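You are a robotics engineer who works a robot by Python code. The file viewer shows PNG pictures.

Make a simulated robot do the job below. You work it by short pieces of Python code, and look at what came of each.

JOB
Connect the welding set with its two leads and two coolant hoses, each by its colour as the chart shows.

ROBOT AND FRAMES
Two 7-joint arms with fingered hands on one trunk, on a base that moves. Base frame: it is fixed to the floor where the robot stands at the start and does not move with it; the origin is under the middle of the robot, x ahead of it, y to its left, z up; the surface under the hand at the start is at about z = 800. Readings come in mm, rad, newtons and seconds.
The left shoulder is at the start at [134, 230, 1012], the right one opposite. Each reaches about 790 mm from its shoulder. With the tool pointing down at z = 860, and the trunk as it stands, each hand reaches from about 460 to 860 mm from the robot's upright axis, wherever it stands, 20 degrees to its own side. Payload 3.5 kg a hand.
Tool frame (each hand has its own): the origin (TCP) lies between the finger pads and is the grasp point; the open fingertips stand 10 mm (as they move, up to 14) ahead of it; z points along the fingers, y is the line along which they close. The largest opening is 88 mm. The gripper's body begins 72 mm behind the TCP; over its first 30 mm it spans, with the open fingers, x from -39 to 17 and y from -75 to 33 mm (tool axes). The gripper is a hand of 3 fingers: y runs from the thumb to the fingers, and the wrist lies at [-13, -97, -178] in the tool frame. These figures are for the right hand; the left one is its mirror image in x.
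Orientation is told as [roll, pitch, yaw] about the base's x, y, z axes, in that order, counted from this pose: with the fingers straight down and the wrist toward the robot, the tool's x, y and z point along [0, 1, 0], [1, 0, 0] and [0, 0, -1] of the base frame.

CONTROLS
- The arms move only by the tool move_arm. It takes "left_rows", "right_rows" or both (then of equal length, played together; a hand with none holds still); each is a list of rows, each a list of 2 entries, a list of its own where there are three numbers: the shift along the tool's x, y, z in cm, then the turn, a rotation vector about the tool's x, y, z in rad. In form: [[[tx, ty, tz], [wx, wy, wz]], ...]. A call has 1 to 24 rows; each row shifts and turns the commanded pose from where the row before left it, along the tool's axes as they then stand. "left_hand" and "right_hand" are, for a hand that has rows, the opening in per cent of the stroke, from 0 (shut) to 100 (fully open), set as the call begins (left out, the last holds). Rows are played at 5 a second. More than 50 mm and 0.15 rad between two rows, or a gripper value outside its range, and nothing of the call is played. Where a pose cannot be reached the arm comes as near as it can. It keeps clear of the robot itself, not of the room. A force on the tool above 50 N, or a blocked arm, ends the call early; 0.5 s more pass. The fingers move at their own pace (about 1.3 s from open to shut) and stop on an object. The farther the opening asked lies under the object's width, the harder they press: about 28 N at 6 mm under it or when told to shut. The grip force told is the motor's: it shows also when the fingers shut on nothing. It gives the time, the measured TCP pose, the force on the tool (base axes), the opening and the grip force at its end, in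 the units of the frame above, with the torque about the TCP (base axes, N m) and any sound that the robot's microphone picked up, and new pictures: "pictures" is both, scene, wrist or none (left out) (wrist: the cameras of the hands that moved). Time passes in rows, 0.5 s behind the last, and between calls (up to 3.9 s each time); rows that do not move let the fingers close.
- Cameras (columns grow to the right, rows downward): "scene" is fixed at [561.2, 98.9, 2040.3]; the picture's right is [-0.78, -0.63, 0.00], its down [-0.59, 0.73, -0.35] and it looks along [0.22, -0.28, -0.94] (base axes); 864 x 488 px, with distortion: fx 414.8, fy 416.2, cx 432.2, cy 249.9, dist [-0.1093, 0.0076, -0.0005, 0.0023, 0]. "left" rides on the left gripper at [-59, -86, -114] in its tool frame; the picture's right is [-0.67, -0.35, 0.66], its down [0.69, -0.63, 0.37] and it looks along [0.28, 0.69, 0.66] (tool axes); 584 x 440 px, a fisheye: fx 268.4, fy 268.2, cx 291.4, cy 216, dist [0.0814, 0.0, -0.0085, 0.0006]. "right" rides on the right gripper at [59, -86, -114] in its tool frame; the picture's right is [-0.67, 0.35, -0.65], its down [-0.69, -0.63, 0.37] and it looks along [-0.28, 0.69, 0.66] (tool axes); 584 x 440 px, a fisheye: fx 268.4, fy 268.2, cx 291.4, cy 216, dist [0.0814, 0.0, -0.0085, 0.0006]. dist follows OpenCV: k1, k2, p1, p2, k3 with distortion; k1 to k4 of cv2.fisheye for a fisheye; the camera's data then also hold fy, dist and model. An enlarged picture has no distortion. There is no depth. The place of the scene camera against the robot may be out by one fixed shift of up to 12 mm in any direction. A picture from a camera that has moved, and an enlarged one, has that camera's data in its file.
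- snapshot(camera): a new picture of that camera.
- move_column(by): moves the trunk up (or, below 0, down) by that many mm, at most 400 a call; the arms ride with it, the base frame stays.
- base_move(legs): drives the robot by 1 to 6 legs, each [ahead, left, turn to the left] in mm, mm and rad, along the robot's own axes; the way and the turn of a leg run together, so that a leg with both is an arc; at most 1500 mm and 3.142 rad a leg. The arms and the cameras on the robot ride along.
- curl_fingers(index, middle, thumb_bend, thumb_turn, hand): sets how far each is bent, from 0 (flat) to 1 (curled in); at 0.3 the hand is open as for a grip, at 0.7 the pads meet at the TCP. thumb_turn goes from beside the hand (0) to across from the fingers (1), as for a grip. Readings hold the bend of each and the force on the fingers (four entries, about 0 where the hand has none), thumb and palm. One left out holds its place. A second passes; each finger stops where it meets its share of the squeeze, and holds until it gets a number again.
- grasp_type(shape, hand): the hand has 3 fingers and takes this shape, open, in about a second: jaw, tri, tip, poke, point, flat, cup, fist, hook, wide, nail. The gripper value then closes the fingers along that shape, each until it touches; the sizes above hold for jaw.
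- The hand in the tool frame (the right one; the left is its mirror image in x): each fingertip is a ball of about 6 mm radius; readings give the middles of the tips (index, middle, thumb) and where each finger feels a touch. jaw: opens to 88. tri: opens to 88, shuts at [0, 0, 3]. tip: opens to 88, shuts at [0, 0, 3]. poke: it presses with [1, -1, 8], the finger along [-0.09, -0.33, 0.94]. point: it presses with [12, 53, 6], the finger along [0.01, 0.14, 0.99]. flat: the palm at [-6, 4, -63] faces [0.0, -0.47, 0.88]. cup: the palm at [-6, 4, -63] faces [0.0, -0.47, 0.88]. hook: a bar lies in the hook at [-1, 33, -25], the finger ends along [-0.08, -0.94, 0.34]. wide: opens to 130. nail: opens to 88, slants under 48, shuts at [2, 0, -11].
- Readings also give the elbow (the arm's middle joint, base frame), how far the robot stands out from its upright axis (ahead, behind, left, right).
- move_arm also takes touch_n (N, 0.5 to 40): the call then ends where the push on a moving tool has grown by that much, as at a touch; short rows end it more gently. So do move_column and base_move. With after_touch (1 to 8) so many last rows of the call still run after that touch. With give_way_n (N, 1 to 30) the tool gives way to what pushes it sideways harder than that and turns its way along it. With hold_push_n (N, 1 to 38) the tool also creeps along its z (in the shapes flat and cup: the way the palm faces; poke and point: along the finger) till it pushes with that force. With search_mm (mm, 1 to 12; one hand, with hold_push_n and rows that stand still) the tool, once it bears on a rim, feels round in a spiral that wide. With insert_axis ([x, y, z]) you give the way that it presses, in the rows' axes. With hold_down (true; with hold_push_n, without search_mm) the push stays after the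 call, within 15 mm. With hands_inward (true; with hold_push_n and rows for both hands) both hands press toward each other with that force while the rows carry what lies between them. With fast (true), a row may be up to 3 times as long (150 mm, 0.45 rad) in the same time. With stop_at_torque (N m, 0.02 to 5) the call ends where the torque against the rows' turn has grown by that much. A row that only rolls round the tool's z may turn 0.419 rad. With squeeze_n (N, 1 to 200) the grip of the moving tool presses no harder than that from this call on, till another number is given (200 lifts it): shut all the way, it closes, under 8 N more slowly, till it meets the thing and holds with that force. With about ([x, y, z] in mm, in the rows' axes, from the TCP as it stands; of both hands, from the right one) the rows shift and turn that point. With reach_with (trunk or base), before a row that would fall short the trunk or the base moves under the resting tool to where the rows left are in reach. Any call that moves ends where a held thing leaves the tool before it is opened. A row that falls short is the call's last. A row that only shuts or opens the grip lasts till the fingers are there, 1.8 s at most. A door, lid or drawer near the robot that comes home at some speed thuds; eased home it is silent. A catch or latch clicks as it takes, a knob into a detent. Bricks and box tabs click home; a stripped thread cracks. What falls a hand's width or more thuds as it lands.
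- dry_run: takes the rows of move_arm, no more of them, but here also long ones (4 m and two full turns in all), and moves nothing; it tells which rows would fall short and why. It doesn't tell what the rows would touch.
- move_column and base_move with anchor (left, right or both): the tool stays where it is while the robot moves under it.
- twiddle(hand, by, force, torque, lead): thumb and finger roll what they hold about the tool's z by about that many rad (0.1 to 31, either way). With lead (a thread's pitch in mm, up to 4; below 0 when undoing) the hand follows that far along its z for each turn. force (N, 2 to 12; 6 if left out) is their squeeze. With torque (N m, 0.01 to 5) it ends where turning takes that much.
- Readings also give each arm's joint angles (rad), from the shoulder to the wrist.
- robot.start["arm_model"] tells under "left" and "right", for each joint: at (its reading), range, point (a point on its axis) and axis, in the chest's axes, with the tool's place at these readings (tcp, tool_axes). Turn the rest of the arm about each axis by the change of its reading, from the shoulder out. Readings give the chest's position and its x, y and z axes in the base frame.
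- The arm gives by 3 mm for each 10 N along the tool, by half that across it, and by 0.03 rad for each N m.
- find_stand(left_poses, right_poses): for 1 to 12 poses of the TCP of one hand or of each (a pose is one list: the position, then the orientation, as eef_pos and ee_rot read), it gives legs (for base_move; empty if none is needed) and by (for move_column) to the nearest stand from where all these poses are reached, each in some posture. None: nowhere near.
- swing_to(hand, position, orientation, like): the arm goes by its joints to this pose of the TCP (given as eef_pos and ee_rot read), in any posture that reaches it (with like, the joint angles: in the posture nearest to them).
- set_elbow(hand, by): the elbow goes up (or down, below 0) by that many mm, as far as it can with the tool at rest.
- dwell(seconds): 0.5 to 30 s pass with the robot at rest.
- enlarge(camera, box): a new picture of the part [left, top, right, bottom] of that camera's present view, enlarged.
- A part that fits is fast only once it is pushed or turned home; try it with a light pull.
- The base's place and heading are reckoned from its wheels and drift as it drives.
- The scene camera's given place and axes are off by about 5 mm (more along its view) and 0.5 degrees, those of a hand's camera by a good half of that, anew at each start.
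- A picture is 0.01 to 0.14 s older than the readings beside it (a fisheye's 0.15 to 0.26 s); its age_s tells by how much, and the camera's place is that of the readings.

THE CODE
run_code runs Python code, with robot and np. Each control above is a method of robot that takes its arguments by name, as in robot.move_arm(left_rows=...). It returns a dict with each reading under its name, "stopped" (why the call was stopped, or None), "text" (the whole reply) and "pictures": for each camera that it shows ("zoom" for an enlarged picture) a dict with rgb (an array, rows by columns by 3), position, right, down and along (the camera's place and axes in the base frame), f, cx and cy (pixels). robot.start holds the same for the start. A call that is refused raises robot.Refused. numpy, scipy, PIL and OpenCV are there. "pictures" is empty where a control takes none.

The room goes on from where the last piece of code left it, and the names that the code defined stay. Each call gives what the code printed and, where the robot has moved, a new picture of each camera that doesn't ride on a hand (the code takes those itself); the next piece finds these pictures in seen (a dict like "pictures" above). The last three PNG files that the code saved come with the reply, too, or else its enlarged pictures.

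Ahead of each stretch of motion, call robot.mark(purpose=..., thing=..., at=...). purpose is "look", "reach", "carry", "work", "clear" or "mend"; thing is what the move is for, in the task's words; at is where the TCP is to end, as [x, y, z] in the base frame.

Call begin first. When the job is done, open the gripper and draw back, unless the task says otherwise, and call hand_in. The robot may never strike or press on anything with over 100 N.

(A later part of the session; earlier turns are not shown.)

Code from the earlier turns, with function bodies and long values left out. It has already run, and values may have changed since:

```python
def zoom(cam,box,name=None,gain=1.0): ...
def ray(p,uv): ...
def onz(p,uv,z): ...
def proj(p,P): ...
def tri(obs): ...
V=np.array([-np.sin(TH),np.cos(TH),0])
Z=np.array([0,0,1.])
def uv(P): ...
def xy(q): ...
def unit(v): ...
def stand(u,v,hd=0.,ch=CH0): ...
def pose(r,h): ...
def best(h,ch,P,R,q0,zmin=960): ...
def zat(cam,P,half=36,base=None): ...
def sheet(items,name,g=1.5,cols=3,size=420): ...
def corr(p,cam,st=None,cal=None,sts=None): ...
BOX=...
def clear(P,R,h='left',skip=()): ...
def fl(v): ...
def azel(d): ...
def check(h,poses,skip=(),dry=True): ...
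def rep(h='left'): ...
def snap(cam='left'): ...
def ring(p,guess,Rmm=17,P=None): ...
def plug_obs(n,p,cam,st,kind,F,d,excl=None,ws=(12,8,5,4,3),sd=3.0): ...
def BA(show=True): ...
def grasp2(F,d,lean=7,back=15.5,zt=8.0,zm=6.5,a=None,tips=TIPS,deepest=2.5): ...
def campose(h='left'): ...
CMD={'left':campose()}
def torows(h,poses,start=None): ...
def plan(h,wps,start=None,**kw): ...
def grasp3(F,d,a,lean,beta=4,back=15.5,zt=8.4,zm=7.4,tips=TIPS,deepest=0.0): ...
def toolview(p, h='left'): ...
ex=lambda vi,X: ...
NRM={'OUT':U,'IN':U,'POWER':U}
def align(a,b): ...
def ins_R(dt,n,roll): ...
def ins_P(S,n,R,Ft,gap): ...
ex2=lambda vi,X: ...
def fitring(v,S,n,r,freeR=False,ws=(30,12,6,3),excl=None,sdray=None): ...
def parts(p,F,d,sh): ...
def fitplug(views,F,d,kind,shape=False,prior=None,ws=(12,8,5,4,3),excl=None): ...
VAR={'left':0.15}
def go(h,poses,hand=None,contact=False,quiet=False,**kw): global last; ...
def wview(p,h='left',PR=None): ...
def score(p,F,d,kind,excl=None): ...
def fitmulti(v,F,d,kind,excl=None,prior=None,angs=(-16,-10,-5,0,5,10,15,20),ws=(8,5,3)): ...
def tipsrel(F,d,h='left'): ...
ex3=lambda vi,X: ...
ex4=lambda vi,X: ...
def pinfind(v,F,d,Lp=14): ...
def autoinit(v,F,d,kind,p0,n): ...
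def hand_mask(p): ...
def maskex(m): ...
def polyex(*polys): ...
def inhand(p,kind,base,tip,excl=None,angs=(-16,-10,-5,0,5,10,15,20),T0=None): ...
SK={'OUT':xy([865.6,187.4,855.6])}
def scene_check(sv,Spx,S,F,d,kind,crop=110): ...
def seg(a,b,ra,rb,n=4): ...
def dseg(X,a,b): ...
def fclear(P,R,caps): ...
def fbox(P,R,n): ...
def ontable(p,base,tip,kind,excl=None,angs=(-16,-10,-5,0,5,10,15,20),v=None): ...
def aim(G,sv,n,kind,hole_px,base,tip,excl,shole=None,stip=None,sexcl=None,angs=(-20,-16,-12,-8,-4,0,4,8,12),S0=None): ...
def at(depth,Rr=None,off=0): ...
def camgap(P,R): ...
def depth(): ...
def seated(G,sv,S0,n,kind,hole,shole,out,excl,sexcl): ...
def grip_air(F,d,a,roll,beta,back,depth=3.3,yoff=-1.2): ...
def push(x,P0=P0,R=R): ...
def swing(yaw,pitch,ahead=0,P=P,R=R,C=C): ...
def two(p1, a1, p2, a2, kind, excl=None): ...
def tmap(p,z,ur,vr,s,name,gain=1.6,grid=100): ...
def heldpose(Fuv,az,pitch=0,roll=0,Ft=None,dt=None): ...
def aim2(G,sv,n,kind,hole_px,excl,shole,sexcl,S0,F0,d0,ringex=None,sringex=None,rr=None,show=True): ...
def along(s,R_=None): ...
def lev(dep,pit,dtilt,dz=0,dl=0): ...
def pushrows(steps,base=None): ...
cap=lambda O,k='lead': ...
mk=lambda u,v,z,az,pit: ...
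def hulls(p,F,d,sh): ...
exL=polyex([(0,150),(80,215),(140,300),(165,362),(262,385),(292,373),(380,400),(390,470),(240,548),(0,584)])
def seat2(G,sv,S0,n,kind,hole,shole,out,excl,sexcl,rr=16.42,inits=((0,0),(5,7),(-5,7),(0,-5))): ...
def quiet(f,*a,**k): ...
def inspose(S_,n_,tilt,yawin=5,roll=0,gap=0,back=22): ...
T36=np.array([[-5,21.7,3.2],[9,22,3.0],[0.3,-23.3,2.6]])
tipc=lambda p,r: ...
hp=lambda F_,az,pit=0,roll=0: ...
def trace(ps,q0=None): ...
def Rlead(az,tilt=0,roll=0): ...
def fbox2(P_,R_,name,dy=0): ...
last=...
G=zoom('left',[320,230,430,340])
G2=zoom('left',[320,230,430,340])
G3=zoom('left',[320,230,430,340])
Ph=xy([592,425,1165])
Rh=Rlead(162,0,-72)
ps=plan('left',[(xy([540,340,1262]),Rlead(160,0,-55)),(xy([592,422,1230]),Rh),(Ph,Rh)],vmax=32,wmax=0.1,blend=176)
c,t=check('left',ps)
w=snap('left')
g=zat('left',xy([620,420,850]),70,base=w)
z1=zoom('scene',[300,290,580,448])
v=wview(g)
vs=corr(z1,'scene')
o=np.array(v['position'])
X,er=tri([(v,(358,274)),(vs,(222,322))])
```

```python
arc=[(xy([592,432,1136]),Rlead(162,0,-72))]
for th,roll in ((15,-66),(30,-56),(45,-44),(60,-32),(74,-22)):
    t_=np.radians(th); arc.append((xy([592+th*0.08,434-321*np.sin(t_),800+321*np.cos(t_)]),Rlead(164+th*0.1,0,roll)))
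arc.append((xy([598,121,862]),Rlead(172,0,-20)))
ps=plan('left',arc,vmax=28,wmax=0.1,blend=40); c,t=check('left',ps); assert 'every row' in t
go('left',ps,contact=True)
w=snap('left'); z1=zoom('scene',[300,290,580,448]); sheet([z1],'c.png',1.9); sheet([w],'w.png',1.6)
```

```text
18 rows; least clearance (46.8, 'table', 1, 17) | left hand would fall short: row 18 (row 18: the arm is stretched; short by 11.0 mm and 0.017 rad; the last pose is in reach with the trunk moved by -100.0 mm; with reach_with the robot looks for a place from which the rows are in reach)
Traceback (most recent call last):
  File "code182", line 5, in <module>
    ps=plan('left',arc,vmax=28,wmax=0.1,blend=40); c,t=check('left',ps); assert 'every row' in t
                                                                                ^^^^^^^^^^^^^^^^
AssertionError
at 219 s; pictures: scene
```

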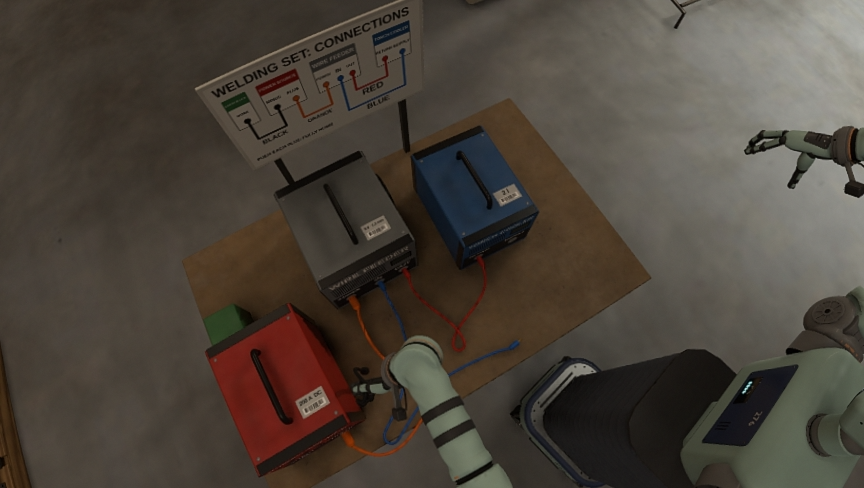

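```python
arc2=arc[:-2]+[(xy([596,126,892]),Rlead(170,0,-25))]
ps=plan('left',arc2,vmax=28,wmax=0.1,blend=40); c,t=check('left',ps); assert 'every row' in t
go('left',ps,contact=True)
z0=zoom('scene',[300,290,580,448])
if not last['stopped']:
    last=robot.move_column(by=-300,anchor='left'); rep()
    Pc,R=campose(); CMD['left']=((Pc+pose(last,'left')[0])/2,R); VAR['left']=0.35; print(last['chest position'],last['trunk travel left (down, up)'],uv(np.array(last['right_eef_pos'])))
w=snap('left'); z1=zoom('scene',[300,290,580,448]); sheet([z0,z1],'c.png',1.9); sheet([w],'w.png',1.6)
```

```text
17 rows; least clearance (75.6, 'table', 0, 16) | every row is in reach
t 223.6 stopped: None | tcp [594.5 125.5 892.4] F [ 0.1 -1.3 -0.2] gap 0.0 grip 23.8
   tips [[-5.3, -0.2, 3.5], [9.1, -1.9, 3.0], [0.6, 1.3, 0.3]] ff [0.0, 0.1, 0.0, 0.1, 0.1, 0.0] q [1.072, 0.447, -1.133, 0.635, -2.073, 1.494, 1.042] elbow [ 338.  149. 1200.]
    left joints allow a turn about the tool's z of : [0.0, -1.222]
   miss [-1.7 -0.4  0.3] [0.07 0.26 0.28]
t 228.7 stopped: None | tcp [593.2 127.1 894.7] F [-0.  -0.8  0.3] gap 0.0 grip 24.1
   tips [[-5.3, -0.2, 3.5], [9.1, -1.9, 3.0], [0.6, 1.3, 0.3]] ff [0.0, 0.0, 0.0, 0.1, 0.0, 0.0] q [1.67, 1.159, -0.918, 1.682, -2.051, 2.145, 1.393] elbow [ 377.  291. 1021.]
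[102.3, -243.4, 998.2] [-89.0, 366.0] [ 512.793 -443.429 1121.8  ]
at 229 s; pictures: scene, c.png, w.png
```

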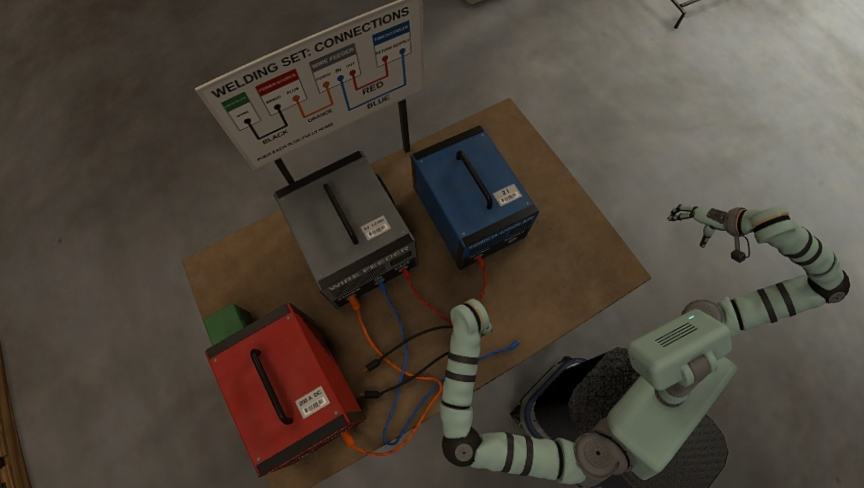

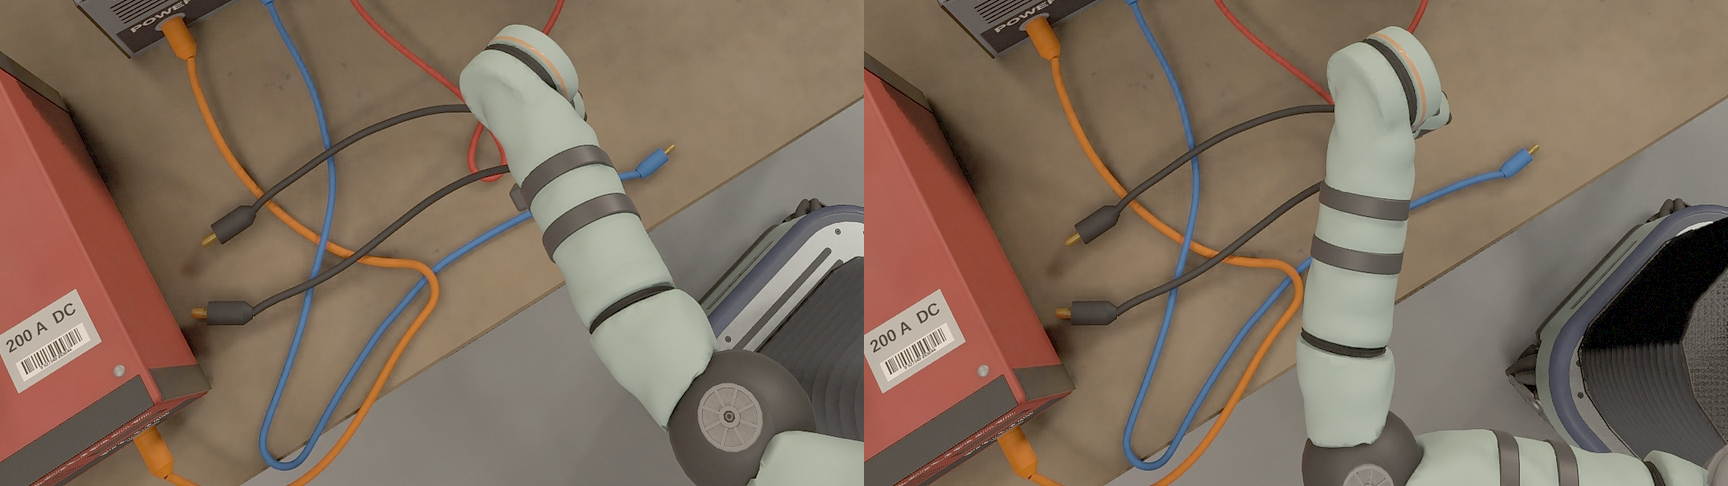

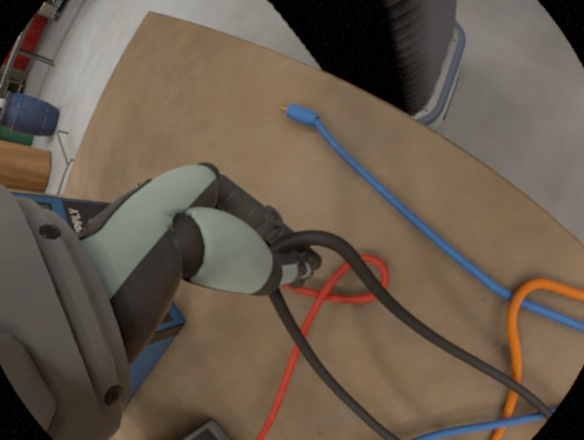

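```python
so=zat('scene',xy([620,425,812]),16); vs=corr(so,'scene'); vz=corr(z1,'scene')
F=onz(vz,(207,313),811); d=unit(onz(vz,(192,313),808)-F)
F,d,_,ims,e=fitplug([vz],F,d,'lead',ws=(5,4,3),prior=lambda F_,d_:np.array([(F_[2]-811)/0.05,(d_[2]+0.2)/0.05]))
F,d,_,ims,e=fitplug([vs],F,d,'lead',ws=(14,10,6,4,3),prior=lambda F_,d_:np.array([(F_[2]-811)/0.05])); print(uv(F).round(1),azel(d),e)
K2=(F+xy([3.5,-3.5,0]),d)
Pg,Rg=grasp3(*K2,33,4.5,beta=2,back=21,zt=8.2,zm=7.3,tips=T36,deepest=-3)
P,R=CMD['left']; dn=(xy([598,124,862]),Rlead(170,0,-15))
ps1=plan('left',[dn],vmax=16,wmax=0.1,blend=10); c,t=check('left',ps1); assert 'every row' in t
robot.mark(purpose='clear',thing='black lead',at=fl(dn[0]+Z*60))
go('left',ps1,contact=True)
go('left',[dn],hand=36,contact=True,squeeze_n=200)
ps=plan('left',[(dn[0]+Z*55,dn[1]),(xy([595,280,925]),Rlead(115,12,-3)),(Pg+Z*50-V*8,Rg)],vmax=42,wmax=0.145,blend=40); c,t=check('left',ps+[(Pg,Rg)]); sheet(ims,'a1.png',1.9)
G=zoom('left',[230,180,390,340]); sheet([G],'b.png',1.9)
```

```text
[606.  460.8 811. ] (60.4, 0.5) 0.10396480015557358
depth 2.3 tip z [14.9  7.4  9. ] rel [[-14.3, 21.2, 4.0], [-26.1, 22.5, -3.4], [-20.6, -23.3, -1.9]]
3 rows; least clearance (48.0, 'table', 1, 2) | every row is in reach
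t 230.2 stopped: None | tcp [596.3 124.4 859.8] F [-0.6 -1.  -0.3] gap 0.0 grip 23.7
   tips [[-5.3, -0.2, 3.5], [9.1, -1.9, 3.0], [0.6, 1.3, 0.3]] ff [0.0, 0.1, 0.0, 0.0, 0.0, 0.1] q [1.515, 1.148, -0.824, 1.635, -1.937, 2.03, 1.365] elbow [369. 296. 989.]
    left joints allow a turn about the tool's z of : [5.061, -1.396]
   miss [-1.8 -0.9 -2.3] [-0.11 -0.32 -0.1 ]
t 232.1 stopped: None | tcp [596.  124.3 860. ] F [ 0.1 -0.8  0. ] gap 30.6 grip 0.1
   tips [[-4.5, 22.9, 4.1], [8.8, 21.4, 3.4], [0.1, -22.2, 2.1]] ff [0.0, 0.0, 0.0, 0.1, 0.1, 0.0] q [1.515, 1.148, -0.822, 1.637, -1.936, 2.03, 1.365] elbow [366. 298. 988.]
    left_mean force : [0.02, -0.02, -0.08]
    right_mean force : [0.35, 0.09, 0.0]
    left joints allow a turn about the tool's z of : [5.061, -1.396]
   miss [-2.  -0.9 -2.2] [-0.11 -0.32 -0.1 ]
18 rows; least clearance (0.1, 'table', 1, 17) | every row is in reach
at 232 s; pictures: scene, a1.png, b.png
```

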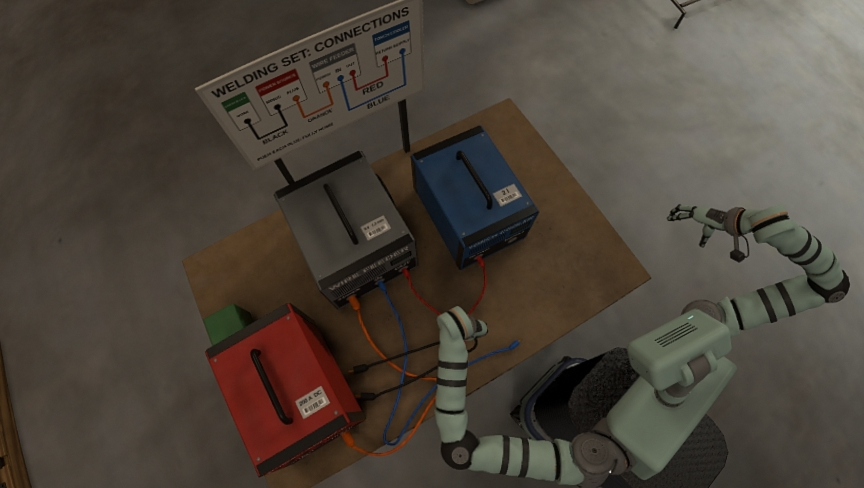

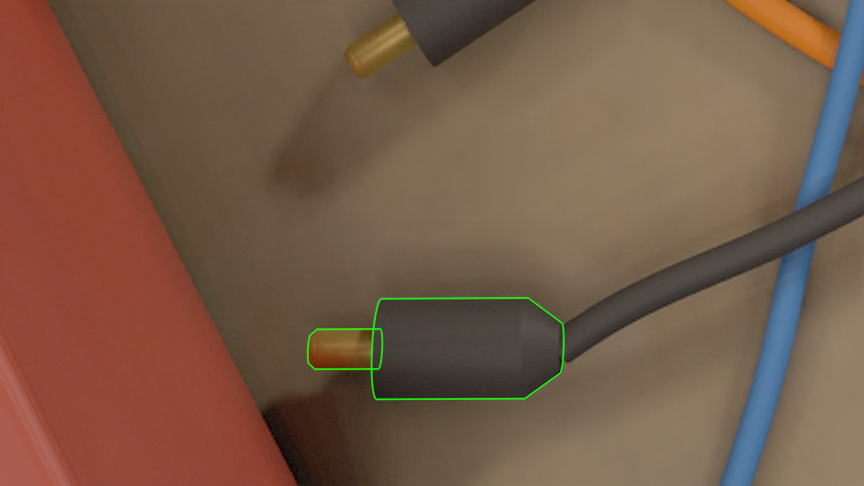

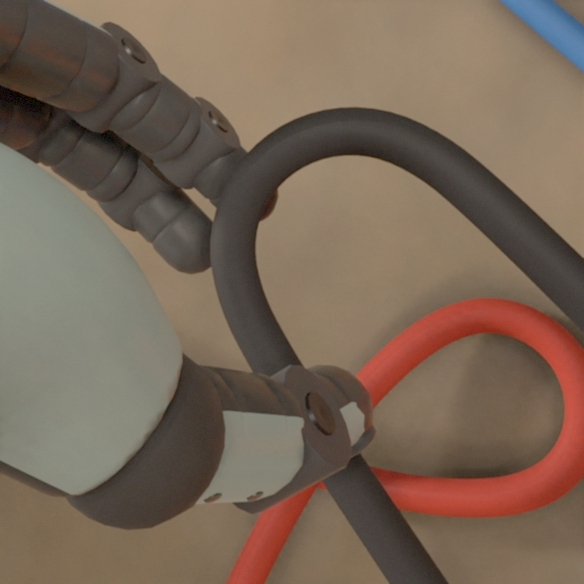

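```python
P,R=CMD['left']
ps=plan('left',[(P-V*18+Z*4,R),(P-V*22+Z*60,Rlead(160,0,-12))],vmax=22,wmax=0.1,blend=15); c,t=check('left',ps); assert 'every row' in t
go('left',ps)
w=snap('left'); z1=zoom('scene',[300,290,580,448]); so=zat('scene',xy([630,440,812]),20); sheet([z1,so],'c.png',1.9); sheet([w],'w.png',1.6)
```

```text
4 rows; least clearance (52.0, 'table', 0, 0) | every row is in reach
t 233.3 stopped: None | tcp [597.9 100.3 921.8] F [ 0.3  0.  -0.7] gap 30.6 grip 0.0
   tips [[-4.5, 22.9, 4.1], [8.8, 21.4, 3.4], [0.1, -22.2, 2.1]] ff [0.0, 0.0, 0.0, 0.0, 0.1, 0.0] q [1.702, 1.112, -0.881, 1.546, -1.871, 2.196, 1.166] elbow [ 388.  285. 1024.]
    left joints allow a turn about the tool's z of : [4.887, -1.745]
   miss [ 0.2 -1.9 -0.4] [-0.1   0.01 -0.28]
at 233 s; pictures: scene, c.png, w.png
```

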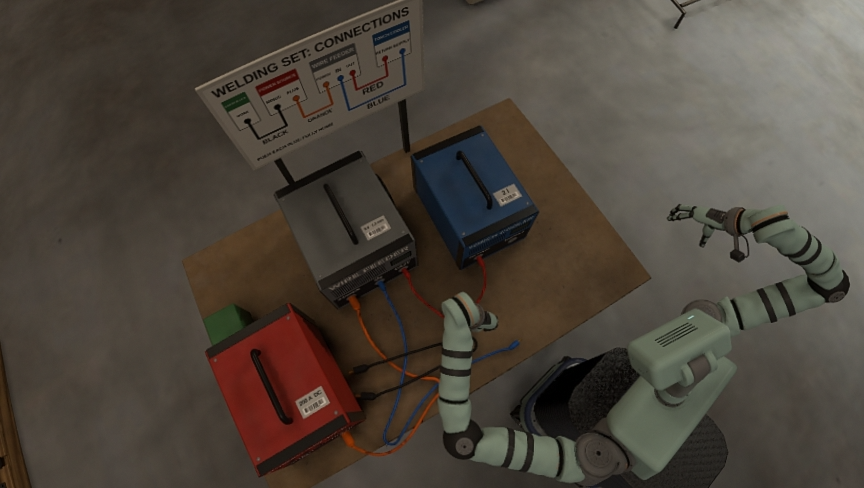

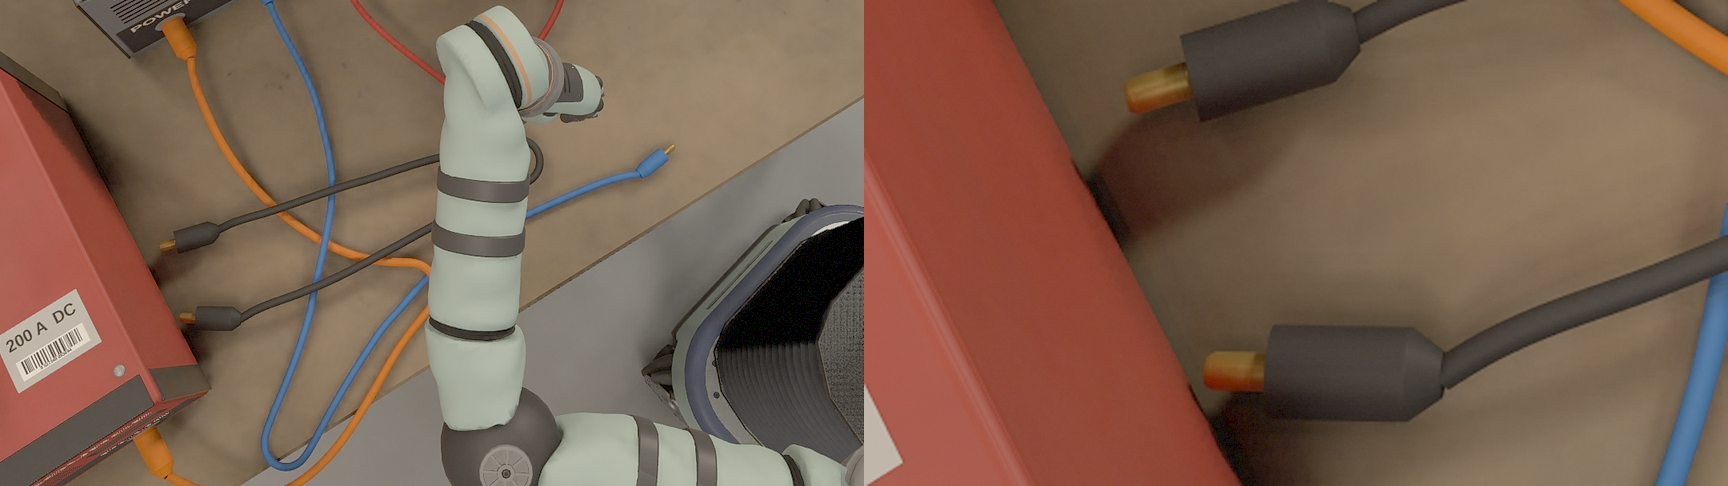

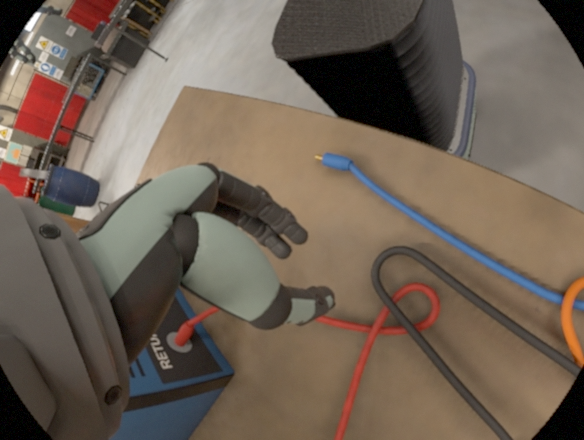

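```python
vz=corr(z1,'scene'); Fb=onz(vz,(665,155),807.5); print(uv(Fb))
g=zat('left',Fb,22,base=w); sb=zat('scene',Fb,9); rb=zat('right',Fb,22); sheet([g,sb],'a1.png',1.8)
if rb is not None: sheet([rb],'b.png',1.8)
```

```text
[512.62   -0.596 807.5  ]
at 233 s; pictures: a1.png, b.png
```

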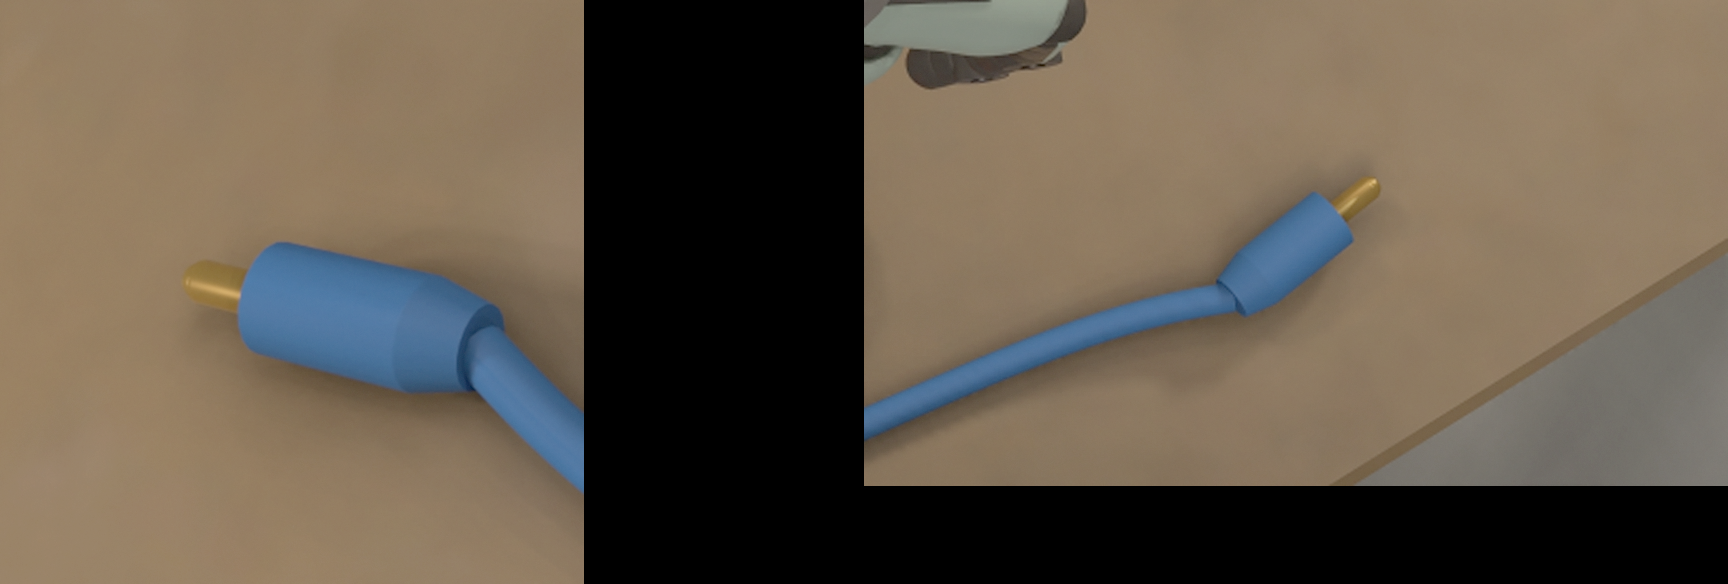

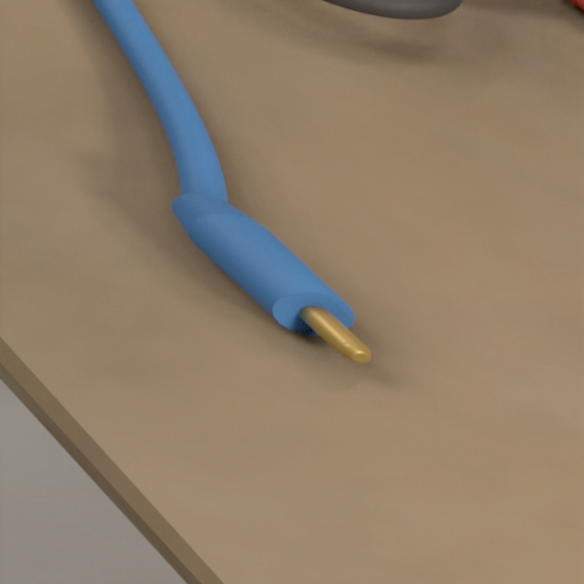

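```python
v=wview(g); vs=corr(sb,'scene')
F,d,ims=two(v,((187,280),(482,346)),vs,((513,183),(368,298)),'hose'); sheet(ims,'a1.png',1.8)
o=np.array(v['position']); Fh=o+(F-o)*(807.4-o[2])/(F[2]-o[2]); print('hand on table',uv(Fh).round(1),'scene on table',uv(onz(vs,proj(vs,F)[0],807.4)).round(1))
BL=(Fh,d)
ch=(np.array(last['chest position']),np.array(last['chest axes']).T); qn=np.array(last['left_joint angles'])
for tilt in (12,20,28):
    Pg,Rg=grasp3(*BL,tilt,4,beta=3,back=15.5,zt=8.0,zm=7.0,deepest=-2); b=best('left',ch,Pg,Rg,np.array([2.297,0.351,-1.71,1.599,-2.559,1.644,-1.03])); print(tilt,None if b is None else (round(b[0],2),b[1].round(2),uv(b[2][3]).round(0)))
```

```text
[514.8   1.3 813.7] (-83.0, 4.5) [0.8, 0.8]
hand on table [513.4  -3.4 807.4] scene on table [514.9  -0.3 807.4]
depth 5.8 tip z [11.   7.1  8. ] rel [[-9.4, 17.0, 4.4], [-22.6, 18.0, 1.5], [-15.4, -19.0, 1.8]]
12 (np.float64(-0.08), array([ 2.46,  1.31, -2.33,  2.59, -2.93,  0.95, -1.15]), array([ 326.,  280., 1151.]))
depth 6.7 tip z [12.7  7.   9.1] rel [[-9.1, 16.8, 6.0], [-21.8, 18.0, 1.3], [-15.0, -19.1, 2.9]]
20 (np.float64(-0.07), array([ 1.09,  1.42, -0.8 ,  2.58, -2.69,  1.21, -1.89]), array([265., 345., 967.]))
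depth 7.6 tip z [14.4  7.  10.3] rel [[-8.9, 16.7, 7.7], [-20.8, 18.0, 1.3], [-14.7, -19.2, 4.0]]
28 (np.float64(-0.04), array([ 0.99,  1.49, -0.78,  2.55, -2.62,  0.94, -1.76]), array([241., 351., 975.]))
at 233 s; pictures: a1.png
```

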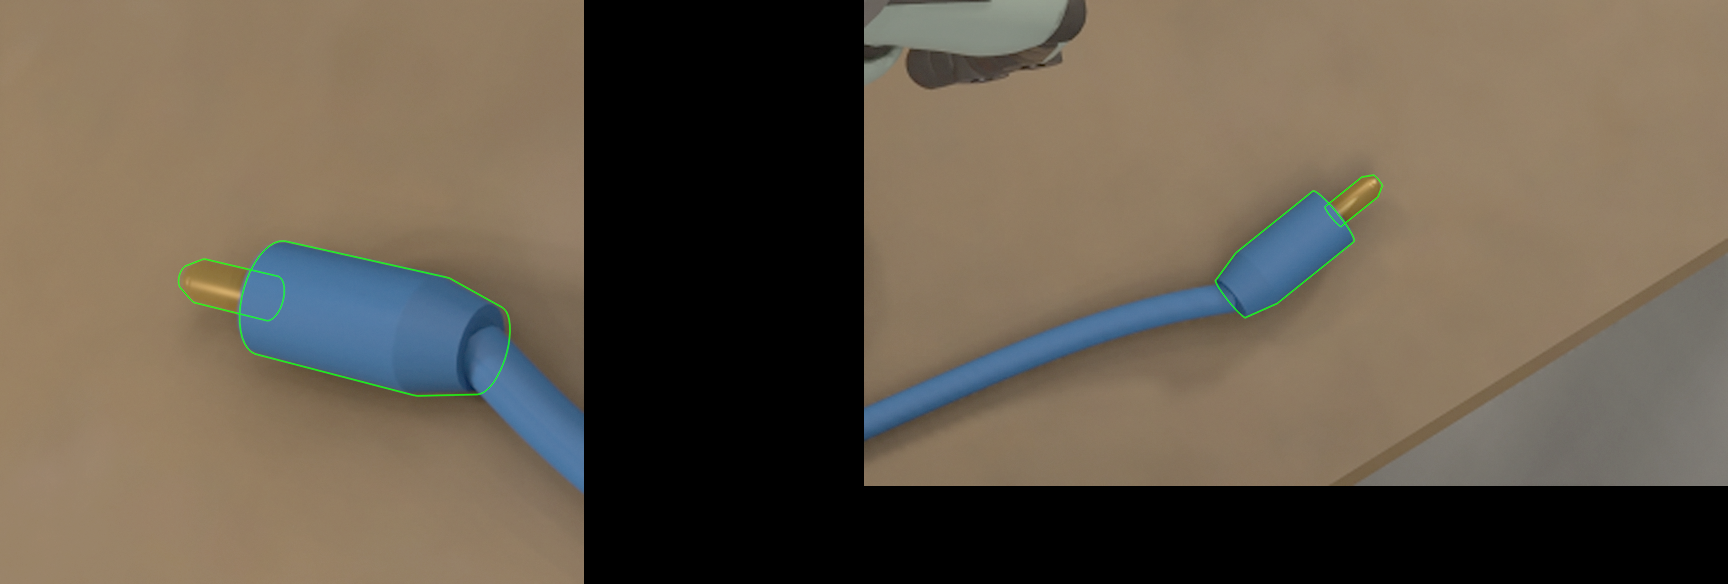

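```python
vs=corr(so,'scene'); KK=[]
for base,tip in (((405,372),(342,371)),((328,78),(262,94))):
    F=onz(vs,base,811); d=unit(onz(vs,tip,810)-F)
    F,d,_,ims,e=fitplug([vs],F,d,'lead',ws=(14,10,6,4,3),prior=lambda F_,d_:np.array([(F_[2]-811)/0.05])); print(uv(F).round(1),azel(d),round(e,2)); KK.append((F+xy([3.5,-3.5,0]),d))
K2,K1=KK; BL=mk(514,-2,807.5,-83,0)
PO={'K2':quiet(grasp3,*K2,22,4,back=21,tips=T36),'MINUS':inspose(SK['PLUS']+np.cross(Z,NRM['PLUS'])*120,NRM['PLUS'],20,yawin=12,gap=25),'BL':quiet(grasp3,*BL,13,4,back=15.5),'SUP':inspose(SK['SUPPLY'],NRM['SUPPLY'],12,roll=8,back=17),'K1':quiet(grasp3,*K1,22,4,back=21,tips=T36)}
q0=np.array([2.2,1.0,-1.9,1.6,-2.4,1.5,-1.1]); res=[]
for u in (30,70,110):
  for v in (-380,-320,-260,-205):
    for hh in (0,12,24):
        ch_=stand(u,v,np.radians(hh)); row=[]
        for k,(P_,R_) in PO.items():
            b=best('left',ch_,P_,R_,q0); row.append(round(float(b[0]),2) if b else -9)
        res.append((u,v,hh,row))
print('all five'); [print(r) for r in sorted(res,key=lambda r:-min(r[3]))[:5]]
print('BL+SUP'); [print(r) for r in sorted(res,key=lambda r:-min(r[3][2:4]))[:8]]
print([r for r in res if r[:3]==(110,-205,12)])
```

```text
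[607.7 472.7 811. ] (59.2, 2.2) 0.12
[679.7 459.6 811. ] (77.7, 8.6) 0.01
all five
(110, -205, 0, [0.41, 0.05, -0.24, 0.58, 0.47])
(30, -380, 0, [-9, -9, 0.31, 0.54, -9])
(30, -380, 12, [-9, -9, 0.42, -9, -9])
(30, -380, 24, [-9, -9, 0.59, -9, -9])
(30, -320, 0, [-9, -9, 0.17, 0.56, -9])
BL+SUP
(30, -380, 0, [-9, -9, 0.31, 0.54, -9])
(110, -380, 24, [-9, -9, 0.3, 0.44, -9])
(70, -380, 12, [-9, -9, 0.29, 0.55, -9])
(70, -380, 0, [-9, -9, 0.19, 0.5, -9])
(30, -320, 0, [-9, -9, 0.17, 0.56, -9])
(110, -380, 12, [-9, -9, 0.17, 0.56, -9])
(70, -320, 12, [-9, -9, 0.16, 0.55, -9])
(110, -380, 0, [-9, -9, 0.09, 0.49, -9])
[(110, -205, 12, [0.47, 0.34, -0.09, -9, -9])]
at 233 s; pictures: none, as the robot has not moved
```

```python
K2=mk(611.2,469.2,811,59.2,0); K1=mk(683,456,811,77.7,0)
Pg,Rg=grasp3(*K2,18,3,beta=5,back=21.5,zt=7.7,zm=7.1,tips=T36,deepest=-3); print(fbox2(Pg,Rg,'power',4),clear(Pg,Rg,skip=('table',)))
ps=plan('left',[(xy([598,280,925]),Rlead(112,10,-3)),(Pg+Z*42-V*10,Rg)],vmax=42,wmax=0.145,blend=40); c,t=check('left',ps+[(Pg,Rg)]); assert 'every row' in t
robot.mark(purpose='reach',thing='near plug of the black lead',at=fl(Pg))
go('left',ps)
w=snap('left'); g=zat('left',K2[0]-K2[1]*10,68,base=w); so=zat('scene',xy([630,440,812]),20); sheet([g,so],'a1.png',1.9); sheet([w],'w.png',1.5)
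```

```text
depth 0.6 tip z [11.2  7.1  7.8] rel [[-13.9, 21.1, 0.2], [-27.2, 22.8, -3.9], [-23.0, -23.1, -3.2]]
4.9 (11.8, 'power', 3)
15 rows; least clearance (-0.1, 'table', 1, 14) | every row is in reach
t 236.6 stopped: None | tcp [601.4 441.6 850.7] F [-0.3 -0.2  0.6] gap 30.6 grip 0.0
   tips [[-4.5, 20.6, 4.7], [8.8, 21.4, 3.4], [0.1, -22.2, 2.1]] ff [0.1, 0.1, 0.0, 0.1, 0.0, 0.1] q [2.124, 1.199, -2.14, 1.11, -2.286, 2.007, -1.185] elbow [ 370.  277. 1090.]
    left joints allow a turn about the tool's z of : [2.269, -0.698]
   miss [ 1.3  0.7 -3.1] [ 0.01  0.15 -0.13]
at 237 s; pictures: scene, a1.png, w.png
```

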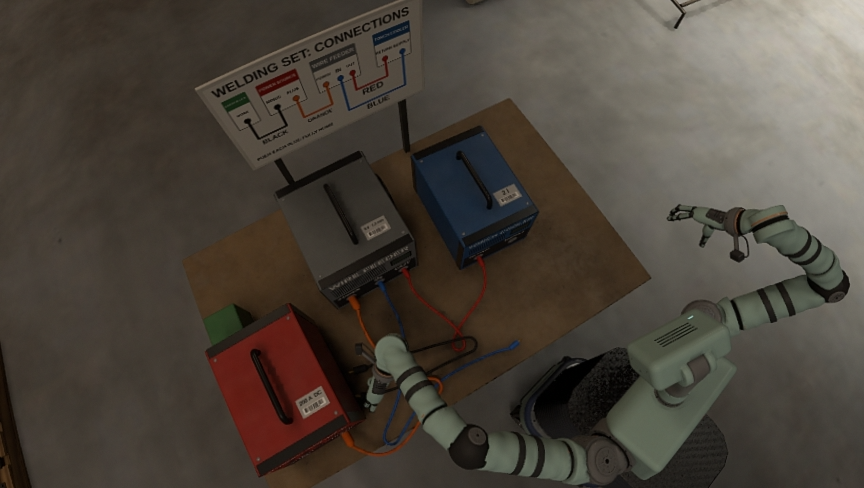

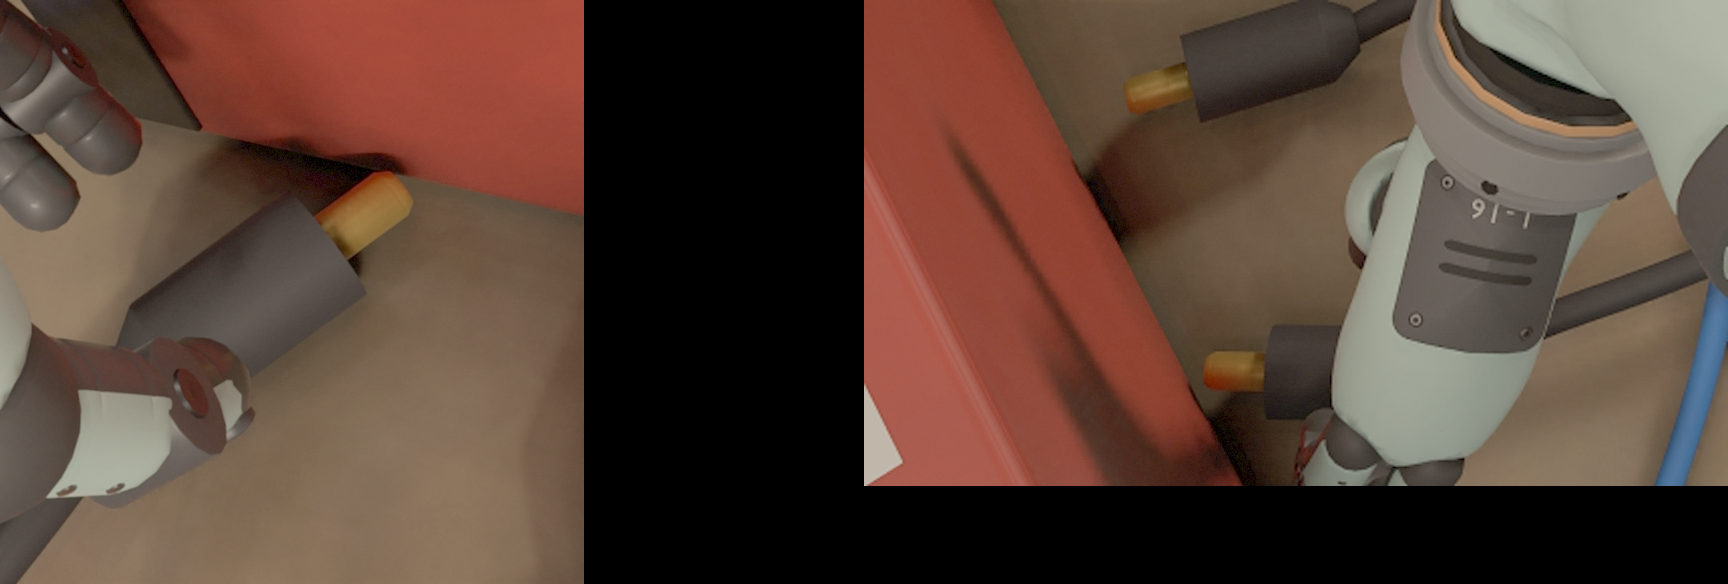

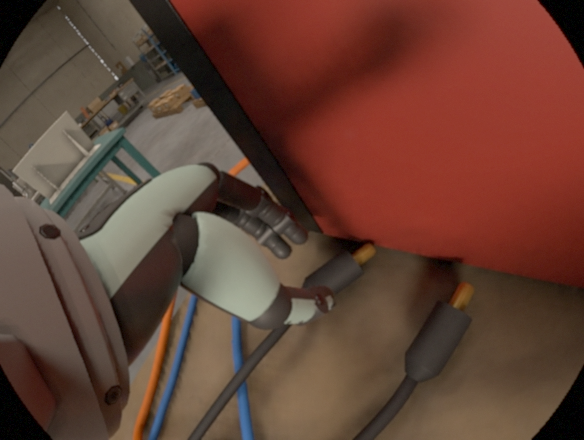

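```python
v=wview(g); exG=polyex([(0,300),(60,338),(150,340),(215,336),(252,380),(256,430),(120,510),(0,520)])
F=onz(v,(332,243),811); d=unit(onz(v,(402,188),811)-F)
F,d,im=fitmulti(v,F,d,'lead',excl=exG,angs=(-12,-8,-4,0,4,8)); print('by size',uv(F).round(1),azel(d)); o=np.array(v['position'])
Fh=o+(F-o)*(810.9-o[2])/(F[2]-o[2]); print('on table',uv(Fh).round(1))
n1=np.cross(d,unit(F-o)); n2=np.cross(KK[0][1],unit(KK[0][0]-corr(so,'scene')['position'])); dd=unit(np.cross(n1,n2)); dd*=np.sign(dd@d); print('crossed dir',azel(dd))
print('wall',uv(onz(v,(202,129),806)).round(1),uv(onz(v,(583,214),806)).round(1)); sheet([im],'a1.png',1.9)
```

```text
scores [(-12, 143, 0.1), (-8, 158, 0.1), (-4, 162, 0.09), (0, 146, 0.09), (4, 149, 0.09), (8, 148, 0.1)]
by size [610.4 468.8 811.2] (58.8, 0.8)
on table [610.2 468.9 810.9]
crossed dir (59.1, 0.3)
wall [573.  486.3 806. ] [646.2 488.5 806. ]
at 237 s; pictures: a1.png
```

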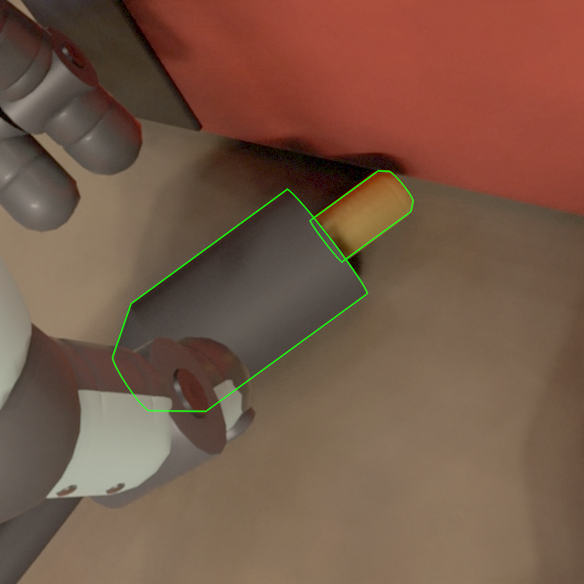

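```python
K2=mk(610.3,468.8,810.9,59,0); BOX['power']=((546,870),(485.5,724),(800,1058))
Pg,Rg=grasp3(*K2,16,3,beta=5,back=21.5,zt=7.2,zm=6.8,tips=T36,deepest=-3); print(fbox2(Pg,Rg,'power',4))
ps=plan('left',[(Pg+Z*24-V*2,Rg),(Pg+Z*11,Rg)],vmax=20,blend=14)+[(Pg+Z*7,Rg),(Pg+Z*3.5,Rg),(Pg+Z*1.2,Rg),(Pg-Z*0.3,Rg)]; check('left',ps)
go('left',ps,touch_n=2.5)
G=zoom('left',[240,190,380,330]); v=wview(G)
F,d,_,ims,e=fitplug([v],*K2,'lead',excl=exL,ws=(14,8,5,3,3)); print(uv(F).round(1),azel(d),e,tipsrel(F,d)); sheet(ims,'a1.png',2.0)
P,R=CMD['left']; print((P+np.array(last['left_fingertips'])@R.T)[:,2]-800)
```

```text
depth 0.2 tip z [10.5  6.9  7.3] rel [[-13.9, 21.2, -0.4], [-27.4, 22.8, -4.0], [-23.1, -23.1, -3.6]]
5.9
7 rows; least clearance (-0.7, 'table', 1, 6) | every row is in reach
t 238.9 stopped: None | tcp [598.9 450.3 812.1] F [0.4 0.8 0.7] gap 30.7 grip 0.0
   tips [[-4.5, 20.6, 4.7], [8.8, 21.4, 3.4], [0.1, -22.2, 2.1]] ff [0.0, 1.3, 0.0, 0.0, 0.0, 0.1] q [2.018, 1.178, -2.103, 1.052, -2.246, 1.934, -1.164] elbow [ 376.  279. 1071.]
    left_touch : [None, [12.9, 21.9, 9.9], None]
    left joints allow a turn about the tool's z of : [2.269, -0.698]
   miss [-0.7 -0.5  1. ] [ 0.13 -0.24  0.11]
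[611.1 468.5 810.1] (58.7, 0.7) 0.07245991800882219 [[-14.8, 21.1, -0.8], [-27.8, 23.1, -3.0], [-23.4, -21.1, -1.7]]
[9.135 6.745 8.122]
at 239 s; pictures: scene, a1.png
```

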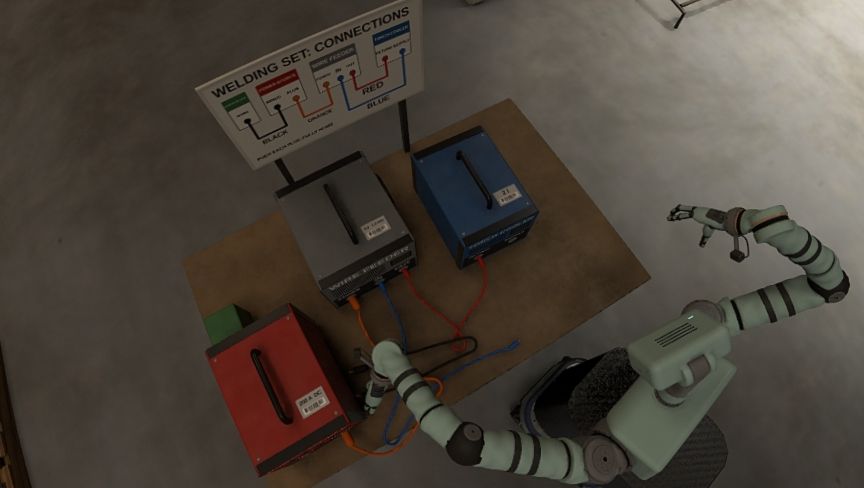

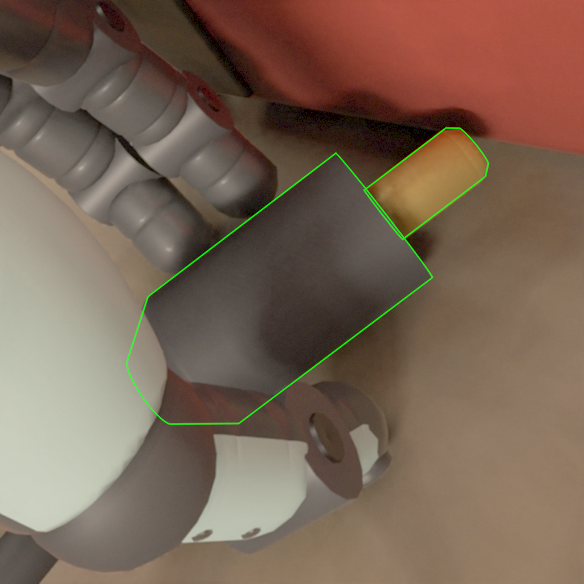

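```python
P,R=CMD['left']
go('left',[(P+Z*0.2,R)]*4,hand=0,contact=True,squeeze_n=22)
G=zoom('left',[240,180,390,330]); v=wview(G)
exH2=polyex([(0,170),(80,240),(135,310),(155,350),(240,350),(265,335),(345,365),(350,450),(220,548),(0,584)])
F,d,_,ims,e=fitplug([v],F+Z*1,d,'lead',excl=exH2,ws=(22,14,8,5,3,3)); print(uv(F).round(1),azel(d),e,tipsrel(F,d)); sheet(ims,'a1.png',2.0)
P,R=CMD['left']; Ft,dt=R.T@(F-P),R.T@d; print(Ft,dt)
```

```text
t 240.5 stopped: None | tcp [599. 450. 812.] F [0.8 0.1 0.3] gap 16.1 grip 15.7
   tips [[-5.7, 12.9, 3.6], [9.2, 12.4, 3.1], [-0.9, -16.6, 1.4]] ff [8.9, 6.5, 0.0, 0.1, 14.2, 0.0] q [2.018, 1.178, -2.103, 1.052, -2.246, 1.934, -1.164] elbow [ 376.  279. 1071.]
    left_mean force : [0.05, 0.22, 1.97]
    left_touch : [[-5.5, 10.1, 3.3], [10.5, 9.9, 2.8], [-0.6, -11.3, 2.2]]
    right_mean force : [-0.29, 0.11, -0.08]
    left joints allow a turn about the tool's z of : [2.269, -0.698]
   miss [-0.4 -0.6  0.3] [0.09 0.04 0.08]
[612.4 467.4 811.1] (58.0, -0.2) 0.04835642246444258 [[-14.5, 14.8, -0.8], [-28.9, 15.5, -4.6], [-21.7, -14.3, -1.6]]
[-20.997  -0.777   6.434] [-0.957  0.069  0.283]
at 241 s; pictures: scene, a1.png
```

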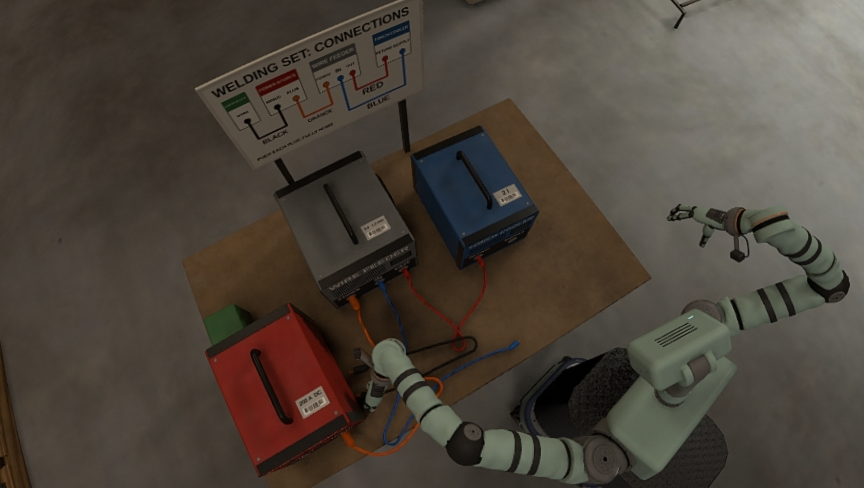

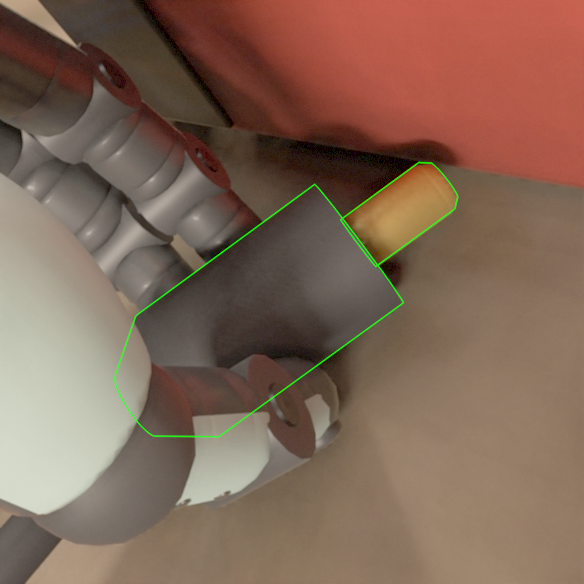

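```python
last=robot.dwell(seconds=1.5); rep()
G=zoom('left',[240,180,390,330]); v=wview(G)
F,d,_,ims,e=fitplug([v],F+Z*0.5,d,'lead',excl=exH2,ws=(22,14,8,5,3,3)); print(uv(F).round(1),azel(d),e,tipsrel(F,d)); sheet(ims,'a1.png',2.0)
P,R=CMD['left']; Ft,dt=R.T@(F-P),R.T@d; print(Ft,dt)
```

```text
t 242.0 stopped: None | tcp [598.9 450.1 812. ] F [ 0.1 -0.7  0.5] gap 16.3 grip 15.3
   tips [[-5.7, 12.9, 3.6], [9.2, 12.4, 3.1], [-0.8, -15.5, 2.8]] ff [8.4, 6.2, 0.0, 0.1, 14.0, 0.1] q [2.018, 1.178, -2.103, 1.052, -2.246, 1.934, -1.164] elbow [ 376.  279. 1071.]
    left_mean force : [-0.24, -0.62, 1.03]
    left_touch : [[-6.4, 9.5, 3.7], [9.2, 9.2, 3.4], [-0.4, -12.0, 1.5]]
    right_mean force : [0.15, 0.07, -0.09]
[612.9 467.9 810.5] (56.3, 0.1) 0.07701802024920029 [[-15.6, 14.5, -0.1], [-30.0, 14.8, -3.8], [-21.6, -13.6, -2.2]]
[-21.436  -0.948   7.236] [-0.96   0.04   0.278]
at 242 s; pictures: scene, a1.png
```

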